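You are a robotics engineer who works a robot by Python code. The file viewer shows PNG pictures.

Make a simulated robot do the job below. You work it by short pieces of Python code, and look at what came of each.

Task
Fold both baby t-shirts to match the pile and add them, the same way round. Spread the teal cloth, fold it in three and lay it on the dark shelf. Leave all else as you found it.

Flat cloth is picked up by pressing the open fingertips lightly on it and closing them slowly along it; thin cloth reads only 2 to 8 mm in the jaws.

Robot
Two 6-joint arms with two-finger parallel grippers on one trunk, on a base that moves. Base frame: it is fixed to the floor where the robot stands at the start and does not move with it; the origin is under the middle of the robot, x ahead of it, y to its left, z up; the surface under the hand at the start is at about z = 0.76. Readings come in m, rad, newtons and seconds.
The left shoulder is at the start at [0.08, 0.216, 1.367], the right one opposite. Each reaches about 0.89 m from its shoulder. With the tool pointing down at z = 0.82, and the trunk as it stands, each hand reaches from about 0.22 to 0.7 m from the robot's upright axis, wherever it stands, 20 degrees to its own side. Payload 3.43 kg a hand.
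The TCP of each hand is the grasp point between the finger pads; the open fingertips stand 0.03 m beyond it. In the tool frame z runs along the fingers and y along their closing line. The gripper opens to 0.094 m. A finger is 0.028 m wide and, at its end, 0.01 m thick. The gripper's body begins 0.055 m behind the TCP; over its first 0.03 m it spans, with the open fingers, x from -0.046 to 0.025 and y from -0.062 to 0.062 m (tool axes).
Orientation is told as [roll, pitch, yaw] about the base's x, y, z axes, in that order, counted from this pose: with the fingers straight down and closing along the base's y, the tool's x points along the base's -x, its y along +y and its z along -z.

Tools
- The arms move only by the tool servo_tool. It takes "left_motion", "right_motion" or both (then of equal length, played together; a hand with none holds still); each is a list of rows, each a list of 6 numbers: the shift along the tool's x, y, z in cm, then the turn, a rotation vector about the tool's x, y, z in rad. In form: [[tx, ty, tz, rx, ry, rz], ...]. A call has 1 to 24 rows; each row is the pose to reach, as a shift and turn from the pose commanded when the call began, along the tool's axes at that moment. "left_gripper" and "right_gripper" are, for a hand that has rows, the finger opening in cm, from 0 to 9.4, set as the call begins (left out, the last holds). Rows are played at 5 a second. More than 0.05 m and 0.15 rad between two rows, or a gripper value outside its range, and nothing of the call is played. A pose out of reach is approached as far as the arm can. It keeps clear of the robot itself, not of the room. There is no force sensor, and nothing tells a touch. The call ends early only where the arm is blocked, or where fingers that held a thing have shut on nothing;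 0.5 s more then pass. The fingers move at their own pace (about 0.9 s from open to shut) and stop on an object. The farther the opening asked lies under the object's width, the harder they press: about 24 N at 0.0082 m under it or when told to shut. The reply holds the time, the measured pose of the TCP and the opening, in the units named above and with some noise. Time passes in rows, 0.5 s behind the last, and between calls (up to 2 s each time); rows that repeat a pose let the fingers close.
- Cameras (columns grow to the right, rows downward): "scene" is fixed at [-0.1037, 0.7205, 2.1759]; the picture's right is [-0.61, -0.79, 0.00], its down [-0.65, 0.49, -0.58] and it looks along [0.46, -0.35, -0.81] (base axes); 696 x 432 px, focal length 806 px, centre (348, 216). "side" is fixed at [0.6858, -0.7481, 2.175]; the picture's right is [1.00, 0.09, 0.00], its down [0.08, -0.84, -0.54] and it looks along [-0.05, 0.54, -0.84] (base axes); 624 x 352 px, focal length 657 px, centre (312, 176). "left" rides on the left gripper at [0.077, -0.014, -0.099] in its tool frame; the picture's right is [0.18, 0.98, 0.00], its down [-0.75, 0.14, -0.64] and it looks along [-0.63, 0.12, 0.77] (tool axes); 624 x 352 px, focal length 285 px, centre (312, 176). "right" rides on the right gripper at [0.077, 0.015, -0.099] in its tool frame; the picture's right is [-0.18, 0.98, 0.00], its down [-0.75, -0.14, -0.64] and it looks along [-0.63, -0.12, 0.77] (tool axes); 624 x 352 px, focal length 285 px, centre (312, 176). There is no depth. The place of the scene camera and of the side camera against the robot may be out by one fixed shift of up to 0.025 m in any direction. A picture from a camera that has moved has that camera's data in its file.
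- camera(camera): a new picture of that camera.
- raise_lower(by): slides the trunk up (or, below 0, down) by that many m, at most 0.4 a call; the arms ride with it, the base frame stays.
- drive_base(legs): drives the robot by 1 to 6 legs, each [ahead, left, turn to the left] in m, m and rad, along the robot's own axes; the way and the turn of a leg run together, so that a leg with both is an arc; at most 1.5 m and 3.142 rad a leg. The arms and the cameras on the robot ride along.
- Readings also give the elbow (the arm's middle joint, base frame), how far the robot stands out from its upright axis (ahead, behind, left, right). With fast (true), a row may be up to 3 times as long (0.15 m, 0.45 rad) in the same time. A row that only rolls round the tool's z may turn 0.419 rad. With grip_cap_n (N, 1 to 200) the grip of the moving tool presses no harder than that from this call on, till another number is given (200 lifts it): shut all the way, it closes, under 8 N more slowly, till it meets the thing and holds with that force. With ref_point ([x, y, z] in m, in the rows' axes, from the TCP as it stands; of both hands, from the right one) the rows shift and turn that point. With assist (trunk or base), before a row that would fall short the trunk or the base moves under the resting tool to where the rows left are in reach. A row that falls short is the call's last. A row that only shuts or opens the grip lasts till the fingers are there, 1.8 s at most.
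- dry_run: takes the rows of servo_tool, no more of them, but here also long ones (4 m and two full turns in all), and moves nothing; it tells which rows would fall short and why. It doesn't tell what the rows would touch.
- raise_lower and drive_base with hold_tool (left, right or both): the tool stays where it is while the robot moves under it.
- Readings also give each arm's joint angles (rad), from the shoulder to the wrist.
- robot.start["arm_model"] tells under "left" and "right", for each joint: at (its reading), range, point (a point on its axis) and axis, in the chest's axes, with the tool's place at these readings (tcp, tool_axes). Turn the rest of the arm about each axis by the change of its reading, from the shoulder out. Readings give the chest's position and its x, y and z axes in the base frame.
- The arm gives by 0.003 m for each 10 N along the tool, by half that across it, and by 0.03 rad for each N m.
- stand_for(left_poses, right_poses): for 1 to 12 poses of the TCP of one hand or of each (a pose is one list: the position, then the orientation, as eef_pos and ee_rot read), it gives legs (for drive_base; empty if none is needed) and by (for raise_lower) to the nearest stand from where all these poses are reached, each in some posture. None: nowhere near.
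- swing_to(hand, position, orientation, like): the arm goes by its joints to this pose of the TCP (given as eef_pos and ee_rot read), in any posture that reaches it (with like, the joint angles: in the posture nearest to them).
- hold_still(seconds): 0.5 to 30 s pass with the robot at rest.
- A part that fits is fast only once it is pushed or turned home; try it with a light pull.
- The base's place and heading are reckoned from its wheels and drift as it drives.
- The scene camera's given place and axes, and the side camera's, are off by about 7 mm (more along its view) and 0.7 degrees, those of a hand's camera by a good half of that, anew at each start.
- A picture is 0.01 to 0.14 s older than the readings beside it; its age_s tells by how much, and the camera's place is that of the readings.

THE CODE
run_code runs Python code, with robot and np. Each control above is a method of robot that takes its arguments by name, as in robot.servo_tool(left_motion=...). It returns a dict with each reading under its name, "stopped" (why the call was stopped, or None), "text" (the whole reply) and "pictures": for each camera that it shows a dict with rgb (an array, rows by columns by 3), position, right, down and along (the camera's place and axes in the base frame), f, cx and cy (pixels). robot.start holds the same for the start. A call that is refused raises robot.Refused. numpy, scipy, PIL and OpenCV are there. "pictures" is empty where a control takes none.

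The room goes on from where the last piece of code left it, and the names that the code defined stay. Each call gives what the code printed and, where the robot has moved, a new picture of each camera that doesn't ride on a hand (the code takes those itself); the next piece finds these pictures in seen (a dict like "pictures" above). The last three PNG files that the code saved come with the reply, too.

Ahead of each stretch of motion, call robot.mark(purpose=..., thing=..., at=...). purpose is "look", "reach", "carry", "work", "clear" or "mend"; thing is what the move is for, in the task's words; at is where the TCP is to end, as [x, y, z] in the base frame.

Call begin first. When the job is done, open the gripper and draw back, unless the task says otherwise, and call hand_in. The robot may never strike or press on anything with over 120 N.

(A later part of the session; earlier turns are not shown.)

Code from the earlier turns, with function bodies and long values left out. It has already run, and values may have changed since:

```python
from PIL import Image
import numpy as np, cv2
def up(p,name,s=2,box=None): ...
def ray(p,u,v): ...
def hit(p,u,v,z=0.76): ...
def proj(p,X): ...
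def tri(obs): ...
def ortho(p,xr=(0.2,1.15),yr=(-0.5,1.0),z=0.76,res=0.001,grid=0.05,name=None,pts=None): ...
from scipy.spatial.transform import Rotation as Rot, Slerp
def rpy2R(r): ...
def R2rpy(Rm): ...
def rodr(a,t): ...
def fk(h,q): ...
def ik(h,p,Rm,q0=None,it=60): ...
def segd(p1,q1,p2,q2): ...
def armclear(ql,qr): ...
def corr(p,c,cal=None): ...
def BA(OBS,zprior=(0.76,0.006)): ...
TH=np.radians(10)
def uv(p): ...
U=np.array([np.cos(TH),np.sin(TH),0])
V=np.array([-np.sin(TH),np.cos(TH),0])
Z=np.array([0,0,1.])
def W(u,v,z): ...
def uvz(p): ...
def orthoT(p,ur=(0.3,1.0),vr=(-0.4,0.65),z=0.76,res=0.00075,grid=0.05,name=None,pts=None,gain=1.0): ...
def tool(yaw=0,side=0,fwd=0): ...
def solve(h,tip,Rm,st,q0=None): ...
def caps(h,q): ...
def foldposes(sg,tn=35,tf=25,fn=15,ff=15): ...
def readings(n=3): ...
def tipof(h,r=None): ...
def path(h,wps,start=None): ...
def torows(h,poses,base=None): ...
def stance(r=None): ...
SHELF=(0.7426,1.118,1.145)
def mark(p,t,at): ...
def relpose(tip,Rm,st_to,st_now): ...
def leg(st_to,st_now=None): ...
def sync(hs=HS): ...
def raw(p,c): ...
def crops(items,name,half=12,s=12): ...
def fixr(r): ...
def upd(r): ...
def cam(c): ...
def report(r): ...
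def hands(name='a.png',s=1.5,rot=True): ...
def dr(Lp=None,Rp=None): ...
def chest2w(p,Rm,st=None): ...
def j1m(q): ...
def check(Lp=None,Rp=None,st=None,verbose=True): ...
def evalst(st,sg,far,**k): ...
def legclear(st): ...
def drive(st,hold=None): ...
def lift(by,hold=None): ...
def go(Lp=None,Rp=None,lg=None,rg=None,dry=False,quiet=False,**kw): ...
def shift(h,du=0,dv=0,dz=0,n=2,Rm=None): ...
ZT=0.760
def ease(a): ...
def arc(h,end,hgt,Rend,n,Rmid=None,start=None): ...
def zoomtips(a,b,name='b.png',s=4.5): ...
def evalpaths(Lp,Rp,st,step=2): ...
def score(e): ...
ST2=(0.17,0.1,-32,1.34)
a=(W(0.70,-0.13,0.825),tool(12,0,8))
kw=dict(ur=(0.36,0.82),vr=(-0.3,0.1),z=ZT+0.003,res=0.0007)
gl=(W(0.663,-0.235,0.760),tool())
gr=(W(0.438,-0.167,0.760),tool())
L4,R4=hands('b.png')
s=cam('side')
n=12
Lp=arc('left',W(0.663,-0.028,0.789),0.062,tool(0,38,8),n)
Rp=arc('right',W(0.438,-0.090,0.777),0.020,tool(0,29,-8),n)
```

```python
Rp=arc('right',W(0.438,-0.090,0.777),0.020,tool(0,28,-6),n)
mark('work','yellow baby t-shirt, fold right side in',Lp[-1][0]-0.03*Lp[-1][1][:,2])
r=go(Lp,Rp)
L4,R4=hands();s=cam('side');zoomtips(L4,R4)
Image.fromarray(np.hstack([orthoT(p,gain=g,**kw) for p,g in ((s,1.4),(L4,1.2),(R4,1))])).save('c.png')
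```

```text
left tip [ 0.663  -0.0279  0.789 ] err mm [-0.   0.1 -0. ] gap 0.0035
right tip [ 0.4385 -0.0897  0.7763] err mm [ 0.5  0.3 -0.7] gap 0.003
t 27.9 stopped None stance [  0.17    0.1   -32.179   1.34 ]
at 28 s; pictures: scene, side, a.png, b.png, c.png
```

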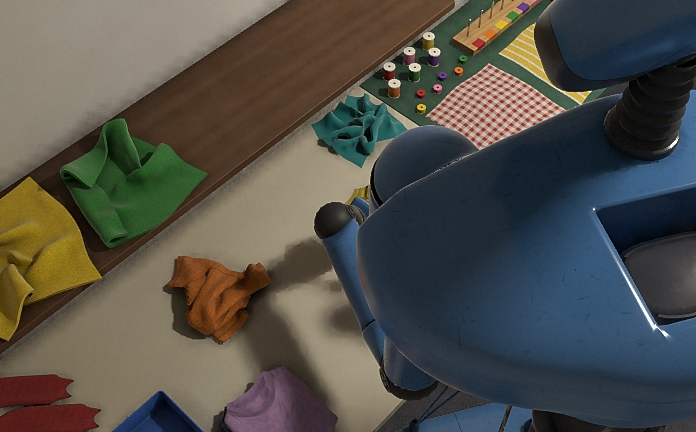

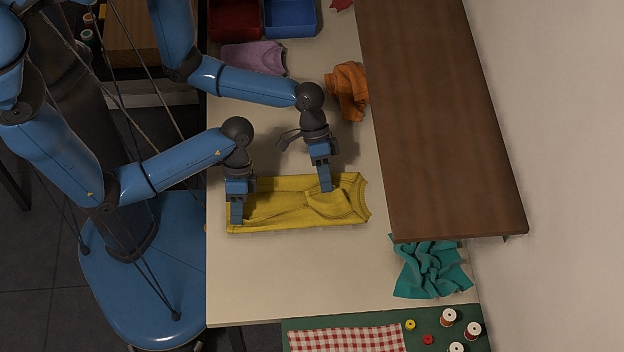

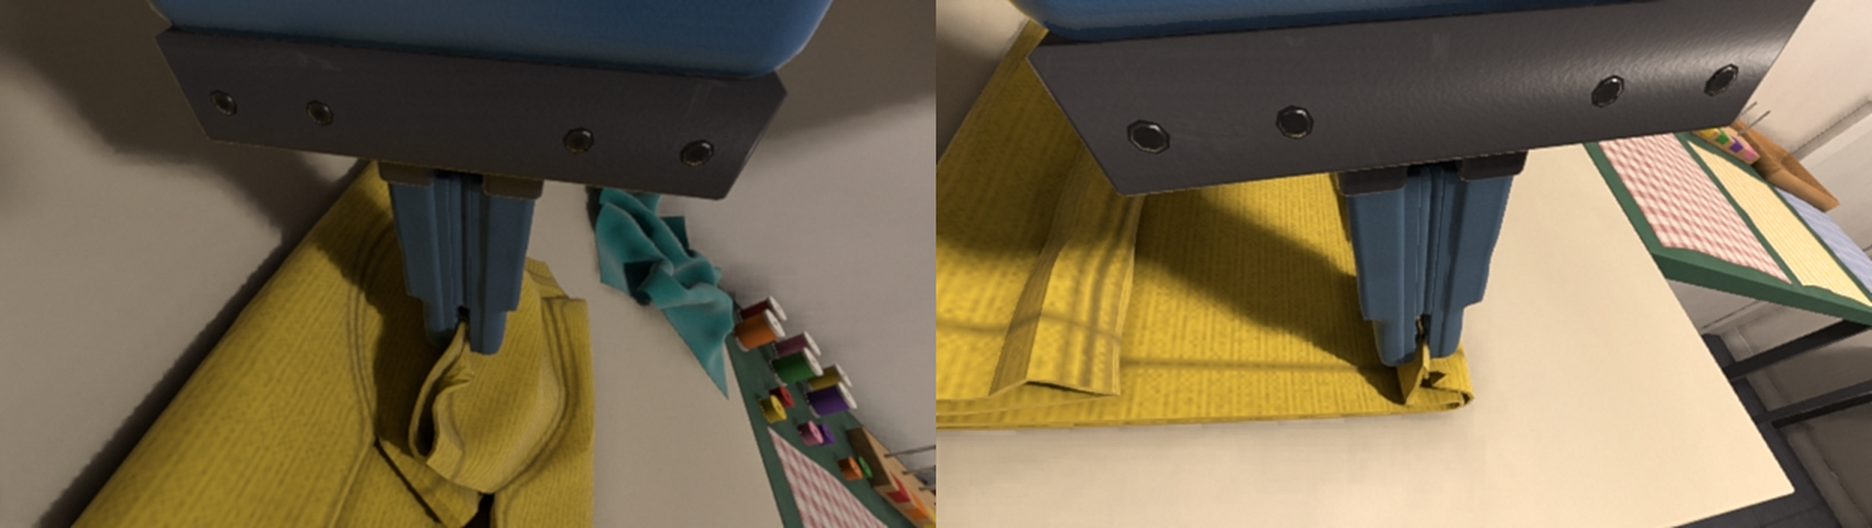

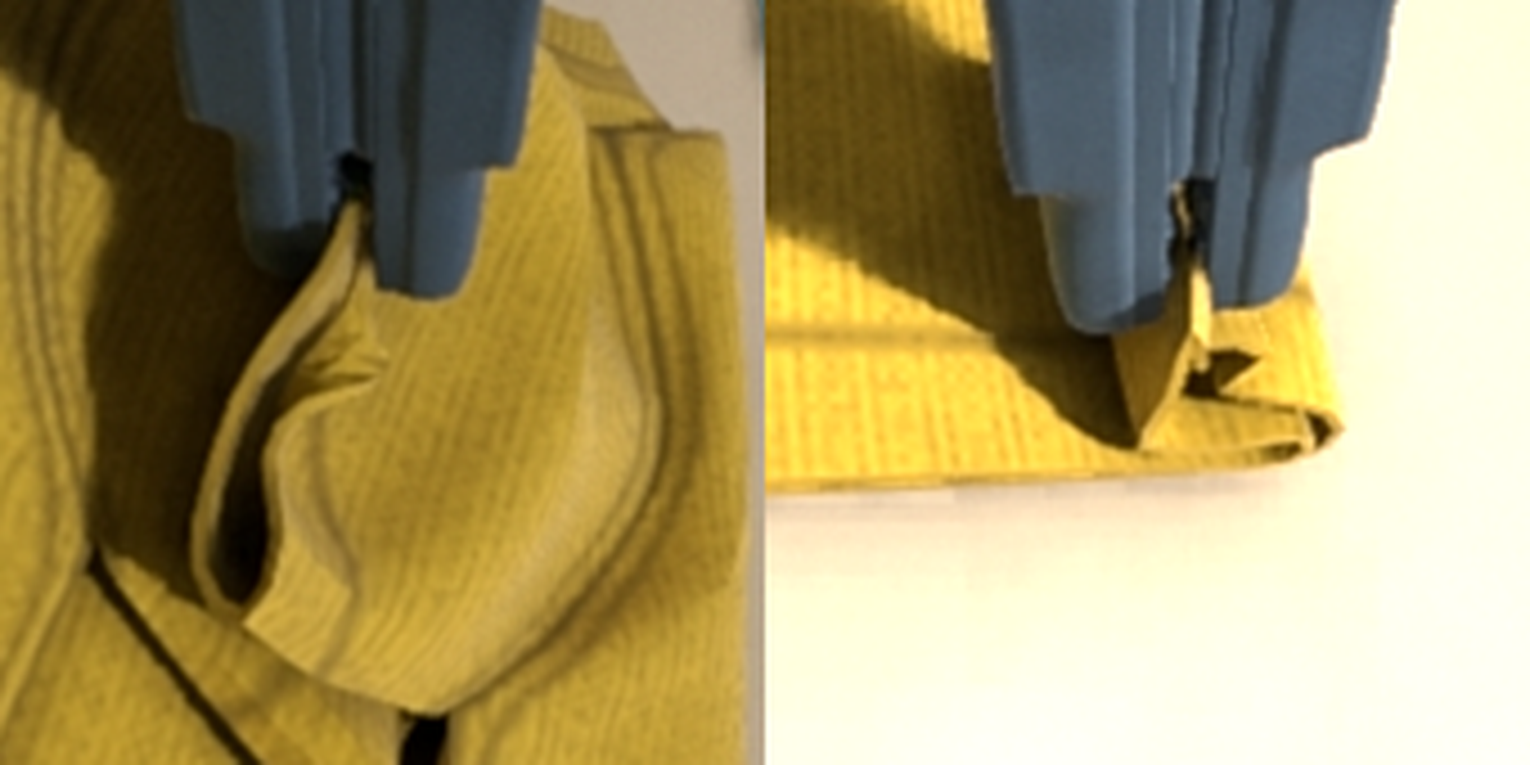

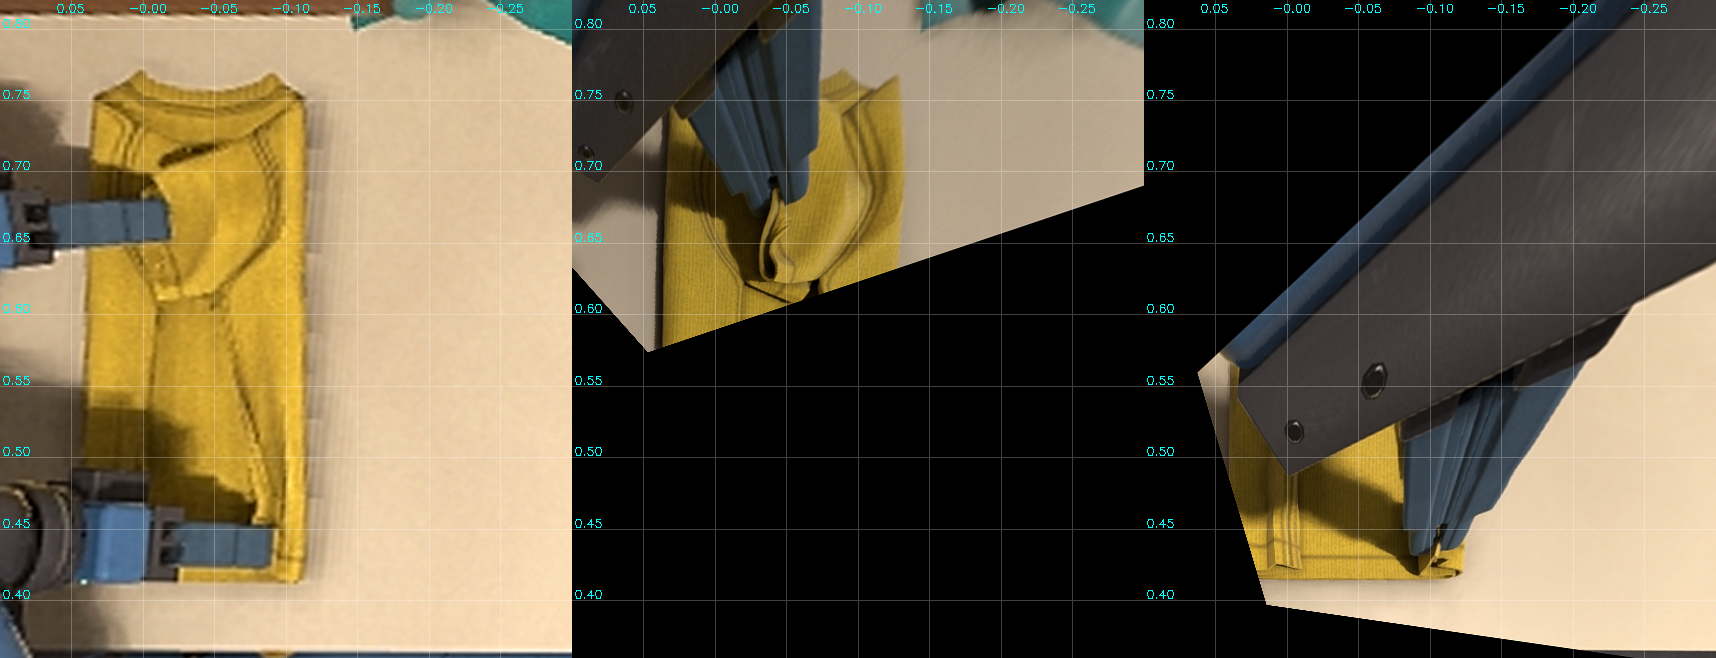

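```python
def evalpaths(Lp,Rp,st,step=2,q0=None):
    q={'left':None,'right':None} if q0 is None else dict(q0);cl=9;jm=9;el=9;j6=0;sh=9
    n=len(Lp or Rp);c=W(st[0],st[1],st[3]);Rc=Rot.from_euler('z',TH+np.radians(st[2])).as_matrix()
    for i in sorted(set(list(range(0,n,step))+[n-1])):
        for h,ps in (('left',Lp),('right',Rp)):
            if not ps: continue
            q[h],e=solve(h,*ps[i],st,q[h])
            if e>1e-3: return None
            jm=min(jm,j1m(q[h]));el=min(el,q[h][3]);j6=max(j6,abs(q[h][5]))
            for nm,a,b,r_ in caps(h,q[h])[1:6]:
                X=(c+(a+(b-a)*np.linspace(0,1,7)[:,None])@Rc.T)@np.array([U,V,Z]).T
                d=np.linalg.norm(np.c_[np.maximum(0,SHELF[0]-X[:,0]),np.maximum(0,-0.35-X[:,1]),np.maximum(0,np.maximum(SHELF[1]-X[:,2],X[:,2]-SHELF[2]))],axis=1).min()-r_
                sh=min(sh,d)
        if Lp and Rp: cl=min(cl,armclear(q['left'],q['right'])[0])
    return tuple(round(float(x),3) for x in (cl,jm,el,j6,sh))
def score(e,c0=0.04): return -9 if e is None else min(e[0]/c0,e[1]/0.06,(e[2]-0.3)/0.35,(2.007-e[3])/0.05,e[4]/0.03)
def halfpaths(sd_=8,endf=-22,hgt=0.085,n=8):
    a=(W(0.44,0.017,0.762),tool(-90,sd_,7));b=(W(0.44,-0.092,0.762),tool(90,-sd_,7))
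    return [a]+arc('left',W(0.727,0.014,0.787),hgt,tool(-90,sd_,endf),n,Rmid=tool(-90,sd_,5),start=a),[b]+arc('right',W(0.727,-0.092,0.787),hgt,tool(90,-sd_,endf),n,Rmid=tool(90,-sd_,5),start=b)
A,B=halfpaths()
res=[]
for ub in [0.11,0.14,0.17,0.2]:
  for vb in [-0.02,0.02,0.06,0.1]:
    for hd in [-25,-15,-8,0]:
      if legclear((ub,vb,hd))<0.03: continue
      for zc in [1.28,1.31,1.34]:
        e=evalpaths(A,B,(ub,vb,hd,zc),1);res.append((round(score(e,0.01),2),(ub,vb,hd,zc),e))
res.sort(key=lambda x:-x[0])
for r_ in res[:14]:print(r_)
```

```text
(-0.23, (0.17, 0.1, -8, 1.34), (0.036, 0.098, 0.218, 2.007, 0.017))
(-0.23, (0.2, 0.06, -15, 1.34), (0.036, 0.118, 0.218, 1.995, 0.017))
(-9, (0.11, -0.02, -25, 1.28), None)
(-9, (0.11, -0.02, -25, 1.31), None)
(-9, (0.11, -0.02, -25, 1.34), None)
(-9, (0.11, -0.02, -15, 1.28), None)
(-9, (0.11, -0.02, -15, 1.31), None)
(-9, (0.11, -0.02, -15, 1.34), None)
(-9, (0.11, -0.02, -8, 1.28), None)
(-9, (0.11, -0.02, -8, 1.31), None)
(-9, (0.11, -0.02, -8, 1.34), None)
(-9, (0.11, -0.02, 0, 1.28), None)
(-9, (0.11, -0.02, 0, 1.31), None)
(-9, (0.11, -0.02, 0, 1.34), None)
at 28 s; pictures: none, as the robot has not moved
```

```python
for endf in [-15,-8]:
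  A,B=halfpaths(4,endf)
  res=[]
  for ub in [0.14,0.17,0.2]:
   for vb in [-0.02,0.02,0.06,0.1]:
    for hd in [-25,-15,-8,0]:
      if legclear((ub,vb,hd))<0.03: continue
      for zc in [1.31,1.34,1.37]:
        e=evalpaths(A,B,(ub,vb,hd,zc),1);res.append((round(score(e,0.01),2),(ub,vb,hd,zc),e))
  res.sort(key=lambda x:-x[0])
  print(endf)
  for r_ in res[:7]:print(r_)
```

```text
-15
(0.43, (0.17, 0.02, -8, 1.34), (0.024, 0.23, 0.715, 1.972, 0.013))
(0.43, (0.17, 0.02, -8, 1.37), (0.024, 0.23, 0.474, 1.883, 0.013))
(0.43, (0.17, 0.02, 0, 1.37), (0.024, 0.152, 0.493, 1.908, 0.013))
(0.43, (0.17, 0.06, -8, 1.34), (0.024, 0.141, 0.768, 1.976, 0.013))
(0.43, (0.17, 0.06, -8, 1.37), (0.024, 0.141, 0.562, 1.888, 0.013))
(0.43, (0.17, 0.1, -8, 1.37), (0.024, 0.071, 0.471, 1.899, 0.013))
(0.43, (0.2, 0.06, -15, 1.37), (0.024, 0.092, 0.588, 1.903, 0.013))
-8
(0.57, (0.14, 0.1, -8, 1.34), (0.025, 0.155, 0.73, 1.945, 0.017))
(0.57, (0.17, 0.1, -15, 1.34), (0.025, 0.142, 0.821, 1.946, 0.017))
(0.57, (0.2, 0.1, -25, 1.34), (0.025, 0.122, 0.728, 1.973, 0.017))
(0.53, (0.14, -0.02, -8, 1.34), (0.025, 0.359, 0.641, 1.942, 0.016))
(0.53, (0.14, 0.02, -8, 1.34), (0.025, 0.328, 0.729, 1.93, 0.016))
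(0.53, (0.14, 0.02, -8, 1.37), (0.025, 0.328, 0.505, 1.837, 0.016))
(0.53, (0.14, 0.02, 0, 1.34), (0.025, 0.234, 0.741, 1.946, 0.016))
at 28 s; pictures: none, as the robot has not moved
```

```python
ST3=(0.17,0.07,-10,1.34)
Lp=path('left',[(2,W(0.663,-0.022,0.796),tool(0,38,8)),(5,W(0.663,0.005,0.791),tool(0,26,8)),(7,W(0.66,0.04,0.790),tool(0,20,8)),(11,W(0.60,0.075,0.825),tool(-25,12,6)),(20,W(0.50,0.07,0.825),tool(-90,6,6))])
Rp=path('right',[(2,W(0.438,-0.087,0.784),tool(0,26,-5)),(5,W(0.438,-0.062,0.777),tool(0,14,-4)),(7,W(0.438,-0.038,0.776),tool(0,5,-2)),(11,W(0.432,-0.06,0.812),tool(20,0,2)),(20,W(0.425,-0.10,0.815),tool(90,-4,6))])
o=check(Lp,Rp);print([x[1][0] for x in o])
def steps(ps,h):
    t,Rm=tipof(h);m=[0,0]
    for p,R_ in ps:
        m=[max(m[0],np.linalg.norm((p-0.03*R_[:,2])-(t-0.03*Rm[:,2]))),max(m[1],np.linalg.norm(Rot.from_matrix(R_@Rm.T).as_rotvec()))];t,Rm=p,R_
    return np.round(m,3)
print(steps(Lp,'left'),steps(Rp,'right'))
go(Lp,Rp,dry=True)
s0=np.array(stance())
for a in [0.5,1]: check(Lp[-1:],Rp[-1:],tuple(s0+(np.array(ST3)-s0)*a))
```

```text
ik bad [] | arm clear 0 (np.float64(0.059), 'cam', 'body') | shelf 0.116 | end q [-0.31 -0.45  0.    2.32 -0.01 -1.73 -0.7 ] [-0.59 -0.2   0.    2.1   0.07 -1.8  -1.52]
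   chest margin L 0.74 R 0.06 max|j6| 1.73 1.98 min elbow 1.83 1.68
[np.float64(0.059), np.float64(0.061), np.float64(0.062), np.float64(0.061), np.float64(0.062), np.float64(0.064), np.float64(0.068), np.float64(0.076), np.float64(0.085), np.float64(0.095), np.float64(0.104), np.float64(0.098), np.float64(0.093), np.float64(0.09), np.float64(0.088), np.float64(0.089), np.float64(0.09), np.float64(0.092), np.float64(0.094), np.float64(0.094)]
[0.024 0.169] [0.015 0.182]
every row is in reach
ik bad [] | arm clear 0 (np.float64(0.094), 'body', 'body') | shelf 0.232 | end q [-0.45 -0.35  0.    2.26 -0.   -1.76 -0.75] [-0.49 -0.32  0.    2.2   0.06 -1.77 -1.43]
   chest margin L 0.60 R 0.56 max|j6| 1.76 1.77 min elbow 2.26 2.20
ik bad [] | arm clear 0 (np.float64(0.094), 'body', 'body') | shelf 0.232 | end q [-0.57 -0.25  0.    2.18  0.01 -1.78 -0.82] [-0.38 -0.44  0.    2.29  0.05 -1.73 -1.35]
   chest margin L 0.48 R 0.67 max|j6| 1.78 1.73 min elbow 2.18 2.29
at 28 s; pictures: scene, side
```

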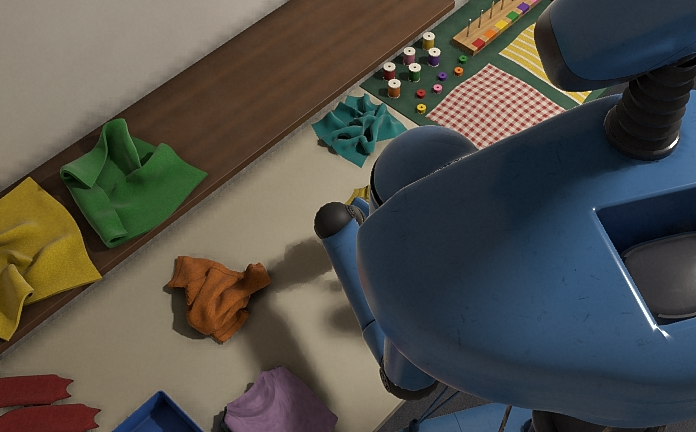

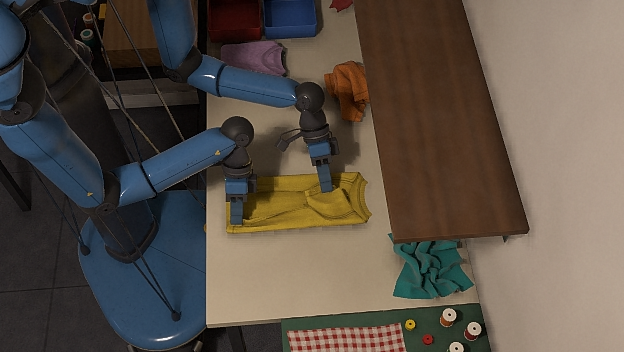

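```python
Lp=path('left',[(2,W(0.663,-0.022,0.796),tool(0,38,8)),(5,W(0.663,0.005,0.791),tool(0,26,8)),(7,W(0.66,0.04,0.790),tool(0,20,8)),(11,W(0.61,0.075,0.825),tool(-24,12,6)),(22,W(0.48,0.06,0.825),tool(-90,6,6))])
Rp=path('right',[(2,W(0.438,-0.087,0.784),tool(0,26,-5)),(5,W(0.438,-0.062,0.777),tool(0,14,-4)),(7,W(0.438,-0.038,0.776),tool(0,5,-2)),(11,W(0.432,-0.06,0.812),tool(23,0,2)),(22,W(0.425,-0.10,0.815),tool(90,-4,6))])
print(steps(Lp,'left'),steps(Rp,'right'));o=check(Lp,Rp)
mark('clear','yellow baby t-shirt, right side',W(0.61,0.075,0.855))
r=go(Lp,Rp,lg=3.6,rg=3.6)
mark('reach','yellow baby t-shirt, hem',W(0.425,0.017,0.795))
drive(ST3,'both')
L4,R4=hands();s=cam('side')
kw=dict(ur=(0.36,0.82),vr=(-0.22,0.14),z=ZT+0.005,res=0.0007)
Image.fromarray(np.hstack([orthoT(p,gain=g,**kw) for p,g in ((s,1.4),(L4,1.2),(R4,1))])).save('c.png')
```

```text
[0.021 0.141] [0.015 0.141]
ik bad [] | arm clear 0 (np.float64(0.059), 'cam', 'body') | shelf 0.114 | end q [-0.42 -0.46  0.    2.33 -0.03 -1.72 -0.59] [-0.59 -0.2   0.    2.1   0.07 -1.8  -1.52]
   chest margin L 0.63 R 0.06 max|j6| 1.73 1.98 min elbow 1.83 1.68
left tip [0.4798 0.0599 0.8246] err mm [-0.2 -0.1 -0.4] gap 0.0365
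right tip [ 0.4251 -0.0999  0.8144] err mm [ 0.1  0.1 -0.6] gap 0.036
t 32.7 stopped None stance [  0.17    0.1   -32.179   1.34 ]
left tip [0.4797 0.0607 0.8246] err mm [0. 0. 0.] gap 0.0365
right tip [ 0.4248 -0.0997  0.8144] err mm [0. 0. 0.] gap 0.036
t 36.3 stopped None stance [ 0.169  0.07  -9.84   1.34 ]
at 36 s; pictures: scene, side, a.png, c.png
```

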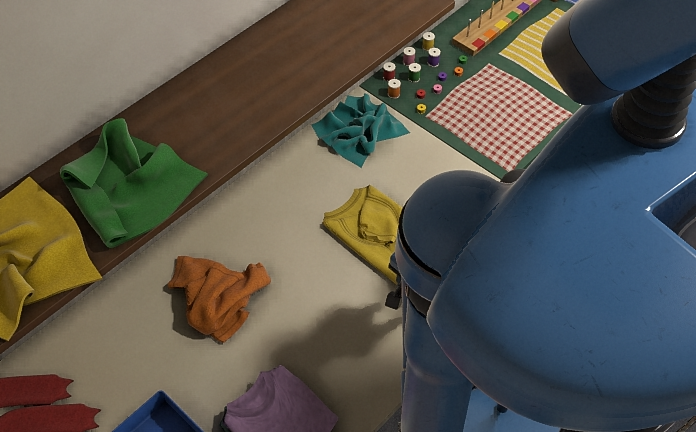

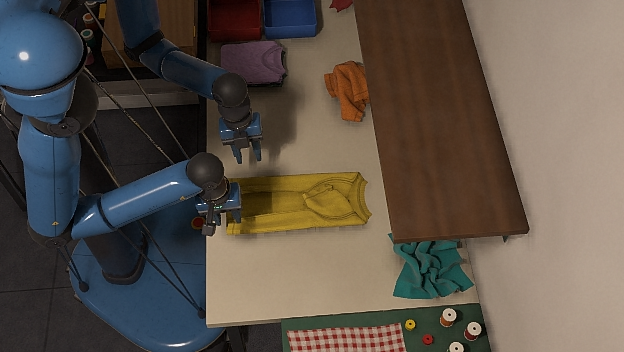

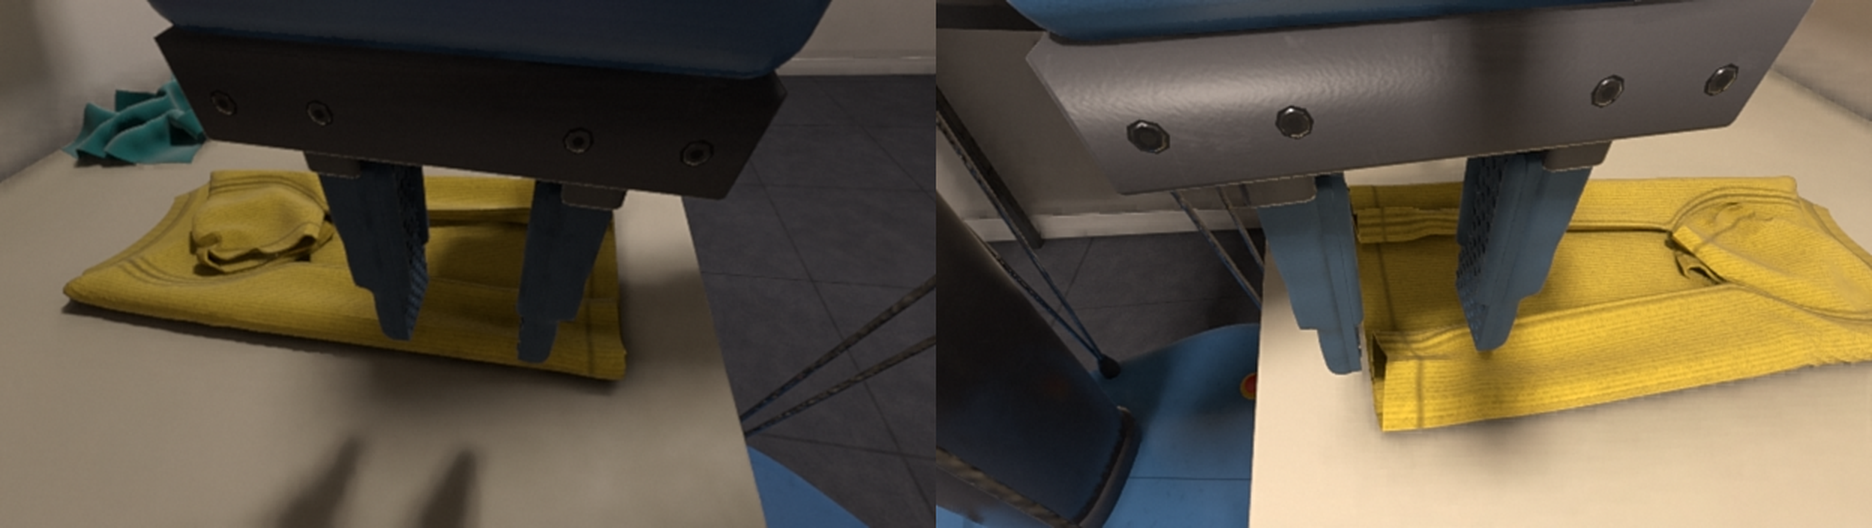

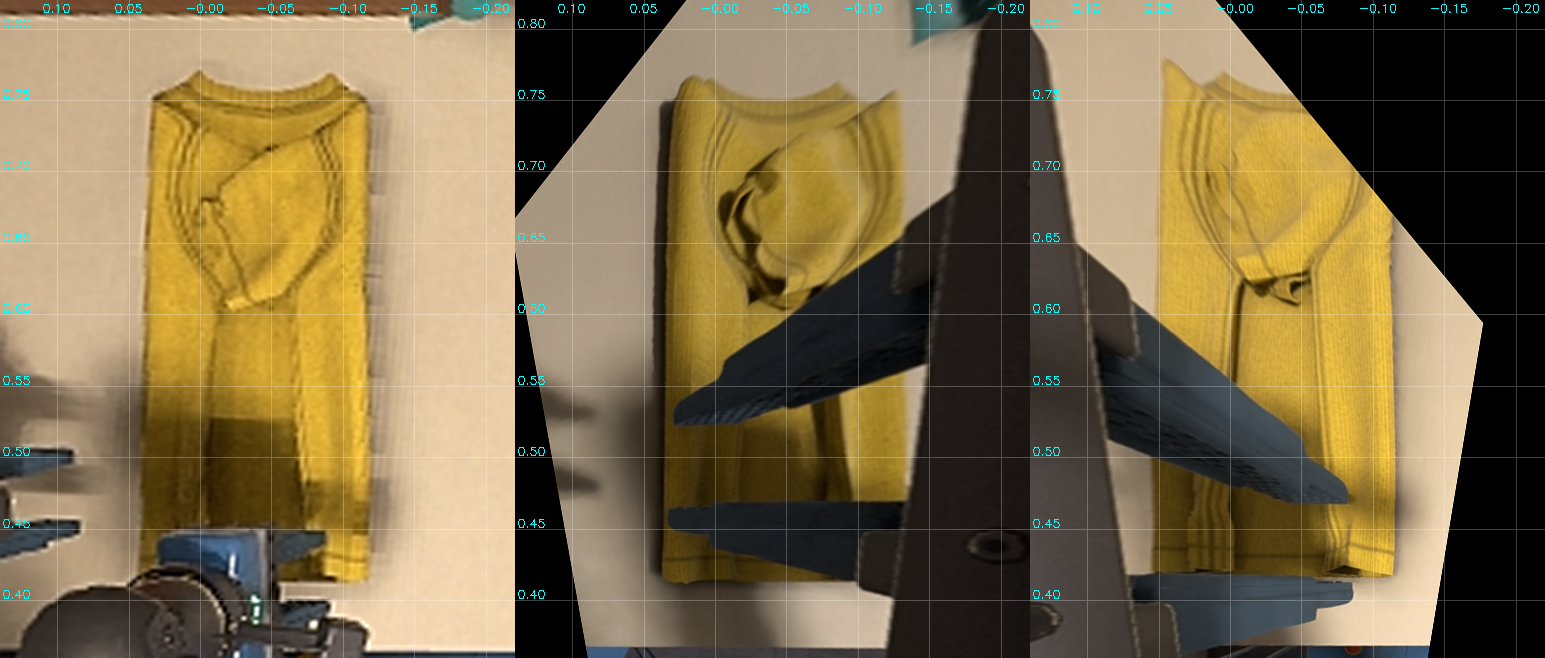

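```python
gl=(W(0.427,0.018,0.761),tool(-90,4,7));gr=(W(0.427,-0.094,0.761),tool(90,-4,7))
Lp=path('left',[(4,gl[0]+0.024*Z,gl[1]),(8,*gl)]);Rp=path('right',[(4,gr[0]+0.024*Z,gr[1]),(8,*gr)])
check(Lp,Rp)
r=go(Lp,Rp)
L3,R3=hands()
r=go(shift('left',0.009,0,0,1),shift('right',0.009,0,0,1),lg=1.8,rg=1.8,quiet=True)
r=go(shift('left',0.006,0,0.001,1),shift('right',0.006,0,0.001,1),lg=0,rg=0)
L4,R4=hands('b.png');zoomtips(L4,R4,'c.png')
```

```text
ik bad [] | arm clear 3 (np.float64(0.031), 'body', 'body') | shelf 0.261 | end q [-0.95 -0.27  0.    1.99 -0.08 -1.61 -0.45] [-0.41 -0.46  0.    2.13  0.04 -1.53 -1.32]
   chest margin L 0.10 R 0.64 max|j6| 1.77 1.72 min elbow 1.99 2.13
left tip [0.427  0.0177 0.7645] err mm [-0.  -0.3  3.5] gap 0.036
right tip [ 0.4266 -0.0939  0.764 ] err mm [-0.4  0.1  3. ] gap 0.0357
t 38.0 stopped None stance [ 0.169  0.071 -9.851  1.341]
left tip [0.4423 0.0178 0.7641] err mm [ 0.3 -0.2  2.1] gap 0.0045
right tip [ 0.4427 -0.0934  0.7638] err mm [0.7 0.6 1.8] gap 0.0037
t 40.7 stopped None stance [ 0.169  0.07  -9.851  1.34 ]
at 41 s; pictures: scene, side, a.png, b.png, c.png
```

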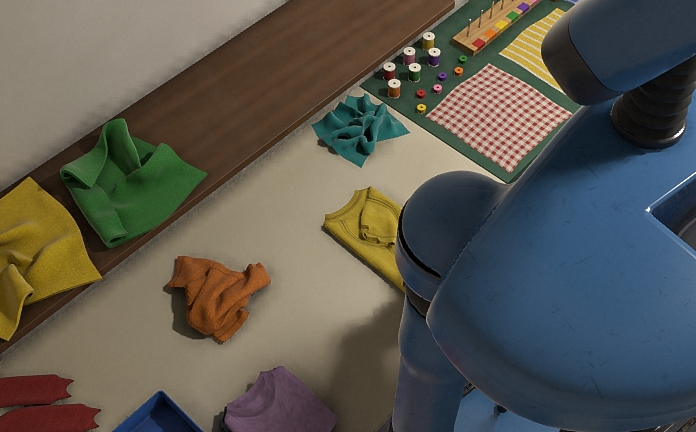

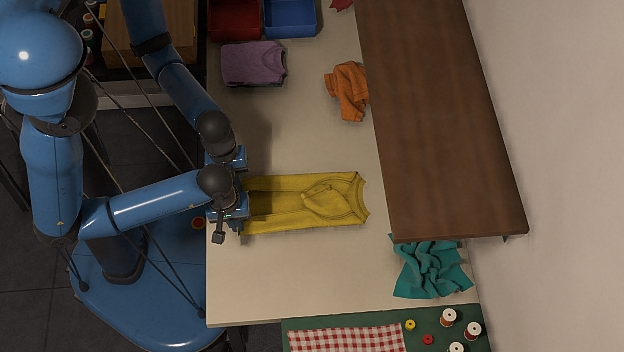

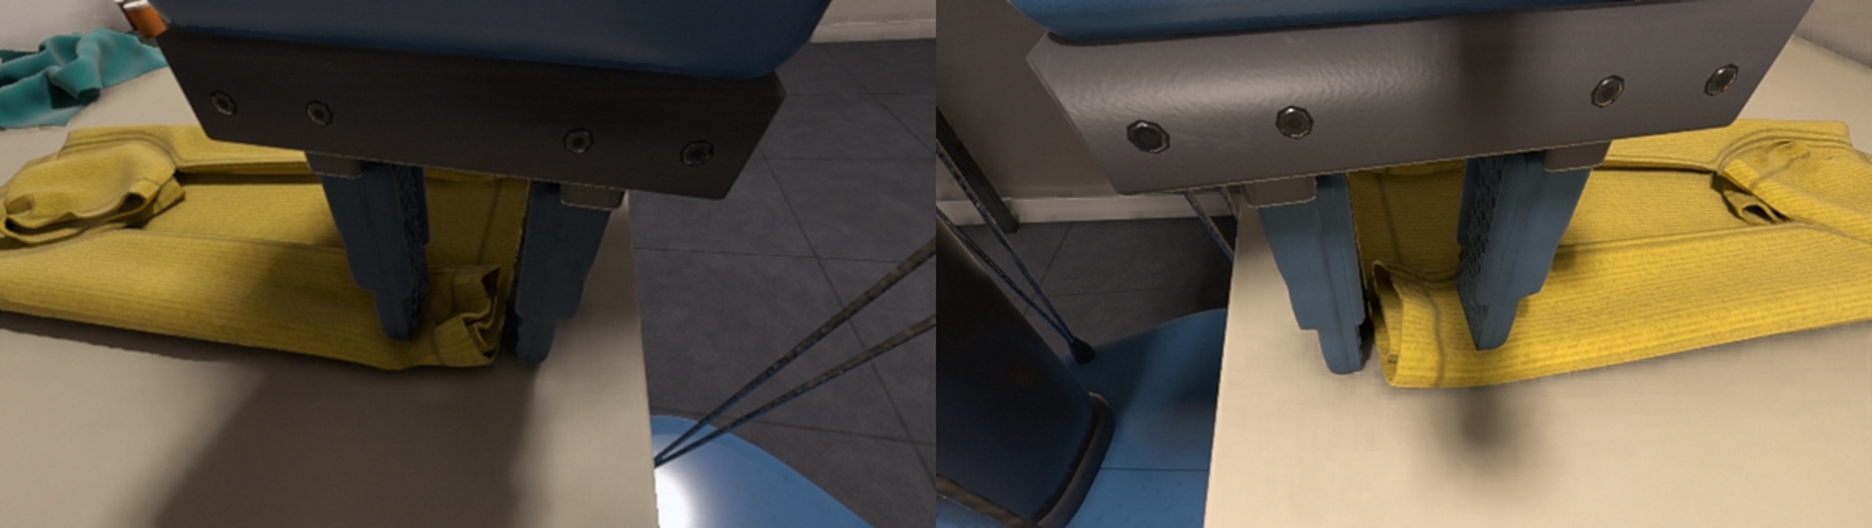

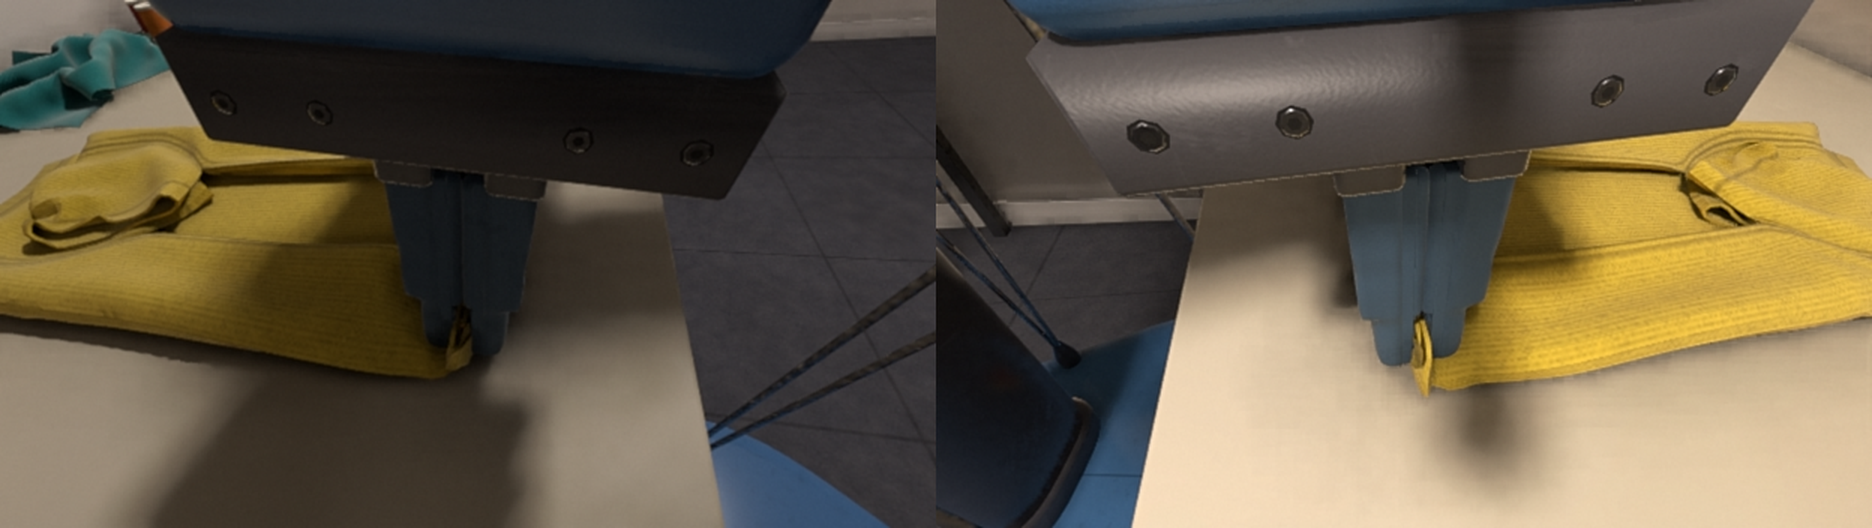

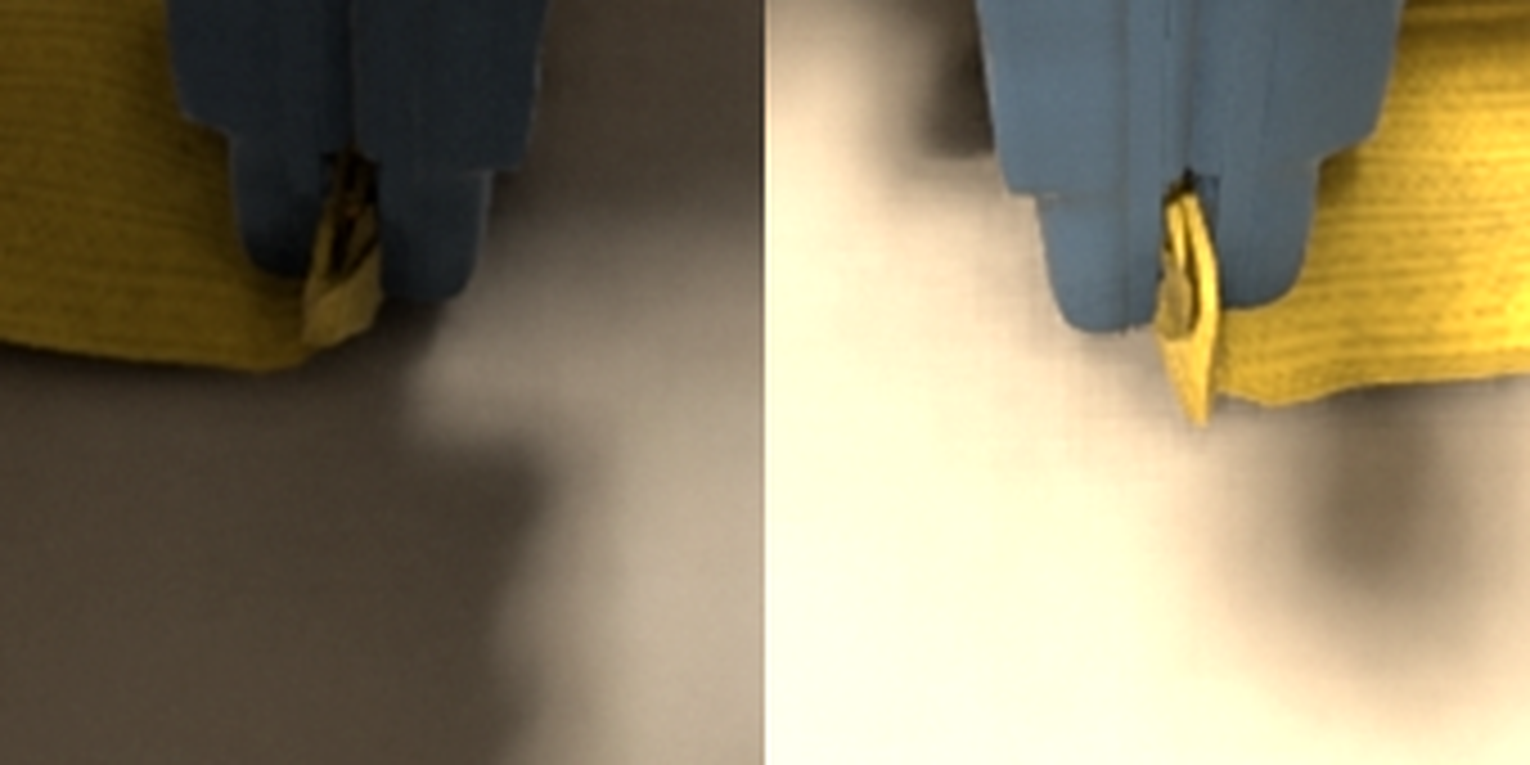

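```python
wp=[(3,0.465,0.812,10),(7,0.545,0.868,14),(10,0.62,0.868,12),(13,0.685,0.832,2),(17,0.722,0.792,-15)]
Lp=path('left',[(k,W(u,0.018-0.005*(u-0.44)/0.28,z),tool(-90,4,f)) for k,u,z,f in wp])
Rp=path('right',[(k,W(u,-0.094-0.003*(u-0.44)/0.28,z),tool(90,-4,f)) for k,u,z,f in wp])
o=check(Lp,Rp);print(steps(Lp,'left'))
mark('work','yellow baby t-shirt, fold hem up to the shoulders',Lp[-1][0]-0.03*Lp[-1][1][:,2])
r=go(Lp,Rp)
L4,R4=hands();s=cam('side')
kw=dict(ur=(0.52,0.84),vr=(-0.2,0.12),z=ZT+0.012,res=0.0006)
Image.fromarray(np.hstack([orthoT(p,gain=g,**kw) for p,g in ((s,1.4),(L4,1.4),(R4,1))])).save('c.png')
```

```text
ik bad [] | arm clear 16 (np.float64(0.028), 'body', 'body') | shelf 0.03 | end q [-0.28  0.61  0.    0.94  0.18 -1.75 -1.12] [-0.25  0.7   0.    0.77  0.09 -1.73 -1.5 ]
   chest margin L 0.15 R 0.57 max|j6| 1.85 1.84 min elbow 0.94 0.77
[0.029 0.098]
left tip [0.7224 0.0139 0.7917] err mm [ 0.4  0.9 -0.3] gap 0.004
right tip [ 0.722  -0.0966  0.792 ] err mm [-0.   0.5 -0. ] gap 0.0035
t 44.6 stopped None stance [ 0.169  0.07  -9.851  1.34 ]
at 45 s; pictures: scene, side, a.png, c.png
```

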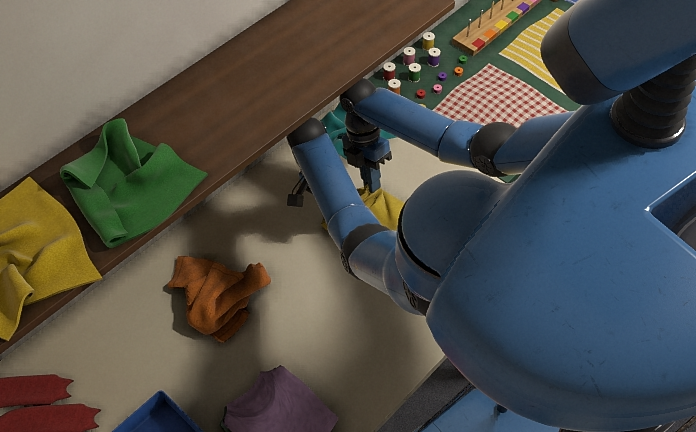

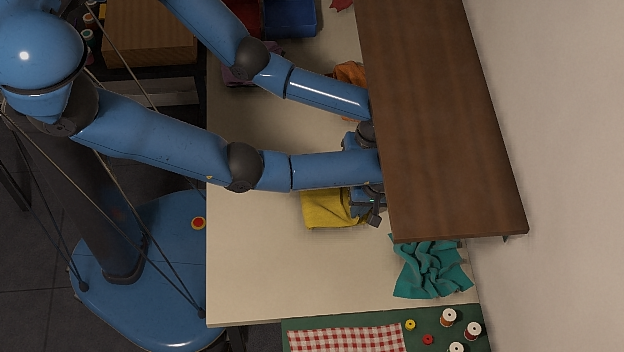

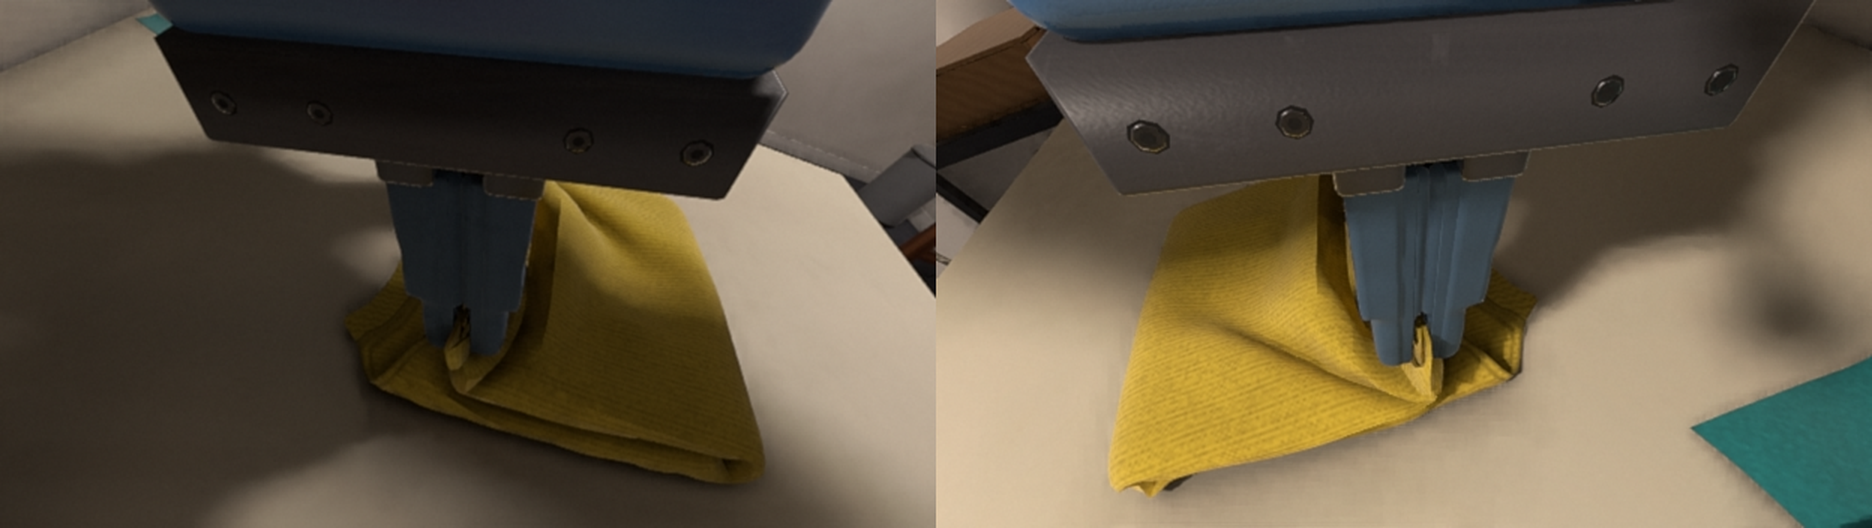

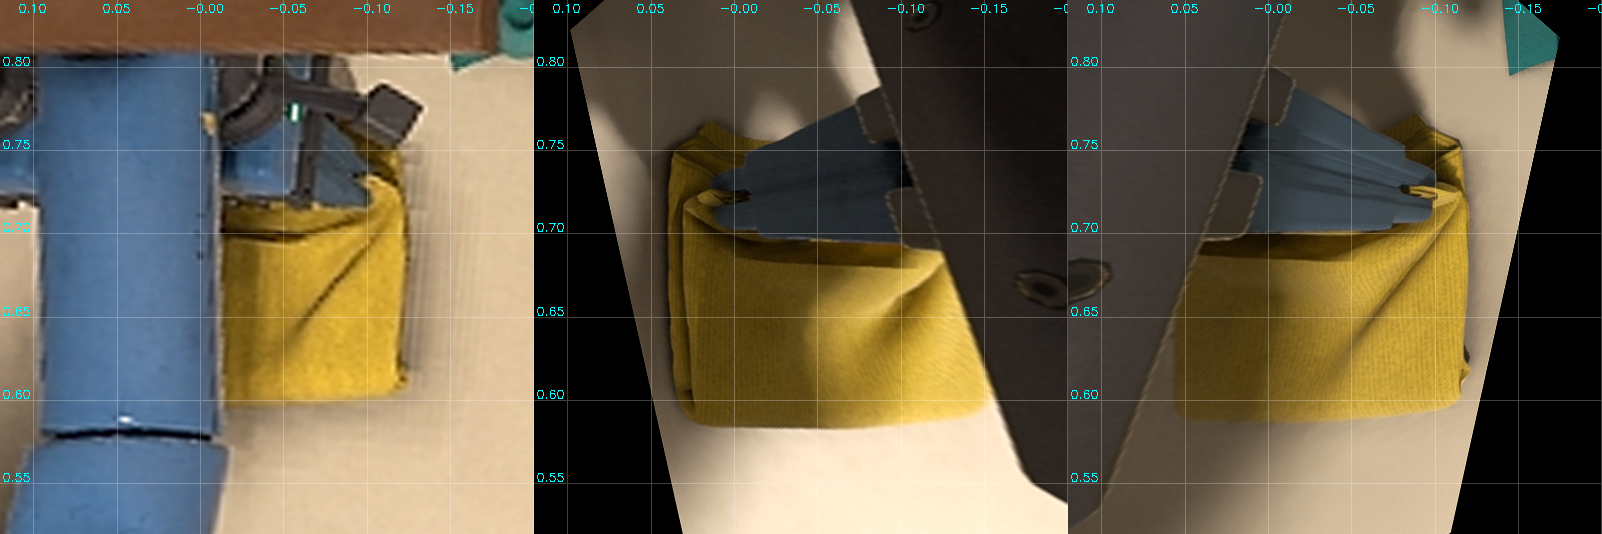

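```python
ims=[np.ascontiguousarray(L4['rgb'][::-1,::-1][110:340,220:520]),np.ascontiguousarray(R4['rgb'][::-1,::-1][110:340,110:410])]
up(np.clip(np.hstack([ims[0]*1.8,ims[1]*1.1]),0,255).astype(np.uint8),'a.png',3)
up(np.clip(s['rgb']*1.5,0,255).astype(np.uint8),'b.png',10,(290,170,400,240))
```

```text
at 45 s; pictures: a.png, b.png
```

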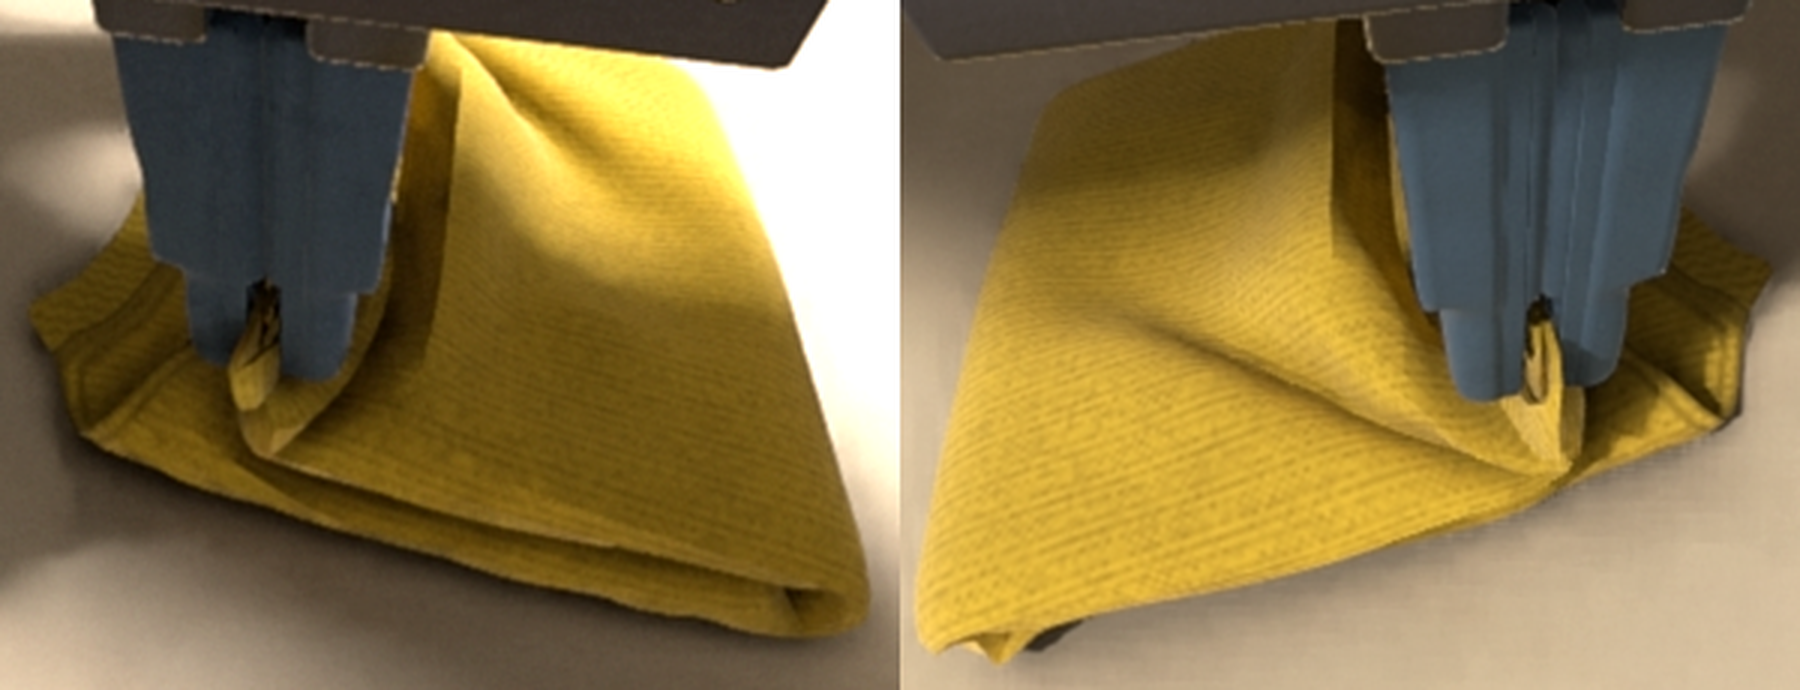

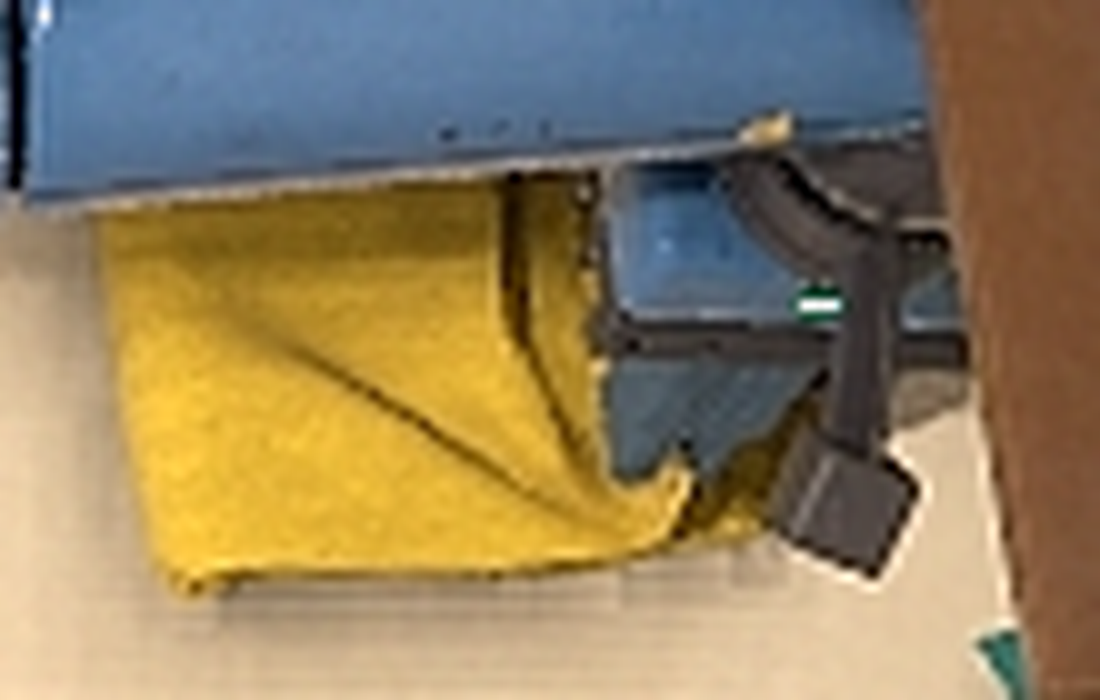

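```python
wp=[(2,0.728,0.795,-14),(5,0.755,0.789,-6),(7,0.785,0.788,2),(10,0.785,0.815,10)]
Lp=path('left',[(k,W(u,0.011,z),tool(-90,4,f)) for k,u,z,f in wp])
Rp=path('right',[(k,W(u,-0.094,z),tool(90,-4,f)) for k,u,z,f in wp])
o=check(Lp,Rp);print(steps(Lp,'left'))
mark('clear','yellow baby t-shirt, hem',Lp[-1][0]-0.03*Lp[-1][1][:,2])
r=go(Lp,Rp,lg=3.2,rg=3.2)
L4,R4=hands();s=cam('side')
```

```text
ik bad [] | arm clear 1 (np.float64(0.023), 'body', 'body') | shelf 0.03 | end q [-0.31  0.48  0.    1.24 -0.02 -1.53 -1.08] [-0.26  0.53  0.    1.15  0.05 -1.5  -1.48]
   chest margin L 0.55 R 0.57 max|j6| 1.75 1.73 min elbow 0.94 0.77
[0.016 0.07 ]
left tip [0.7859 0.0112 0.8142] err mm [ 0.9  0.2 -0.8] gap 0.032
right tip [ 0.7853 -0.0932  0.8146] err mm [ 0.3  0.8 -0.4] gap 0.0315
t 47.2 stopped None stance [ 0.17   0.07  -9.851  1.34 ]
at 47 s; pictures: scene, side, a.png
```

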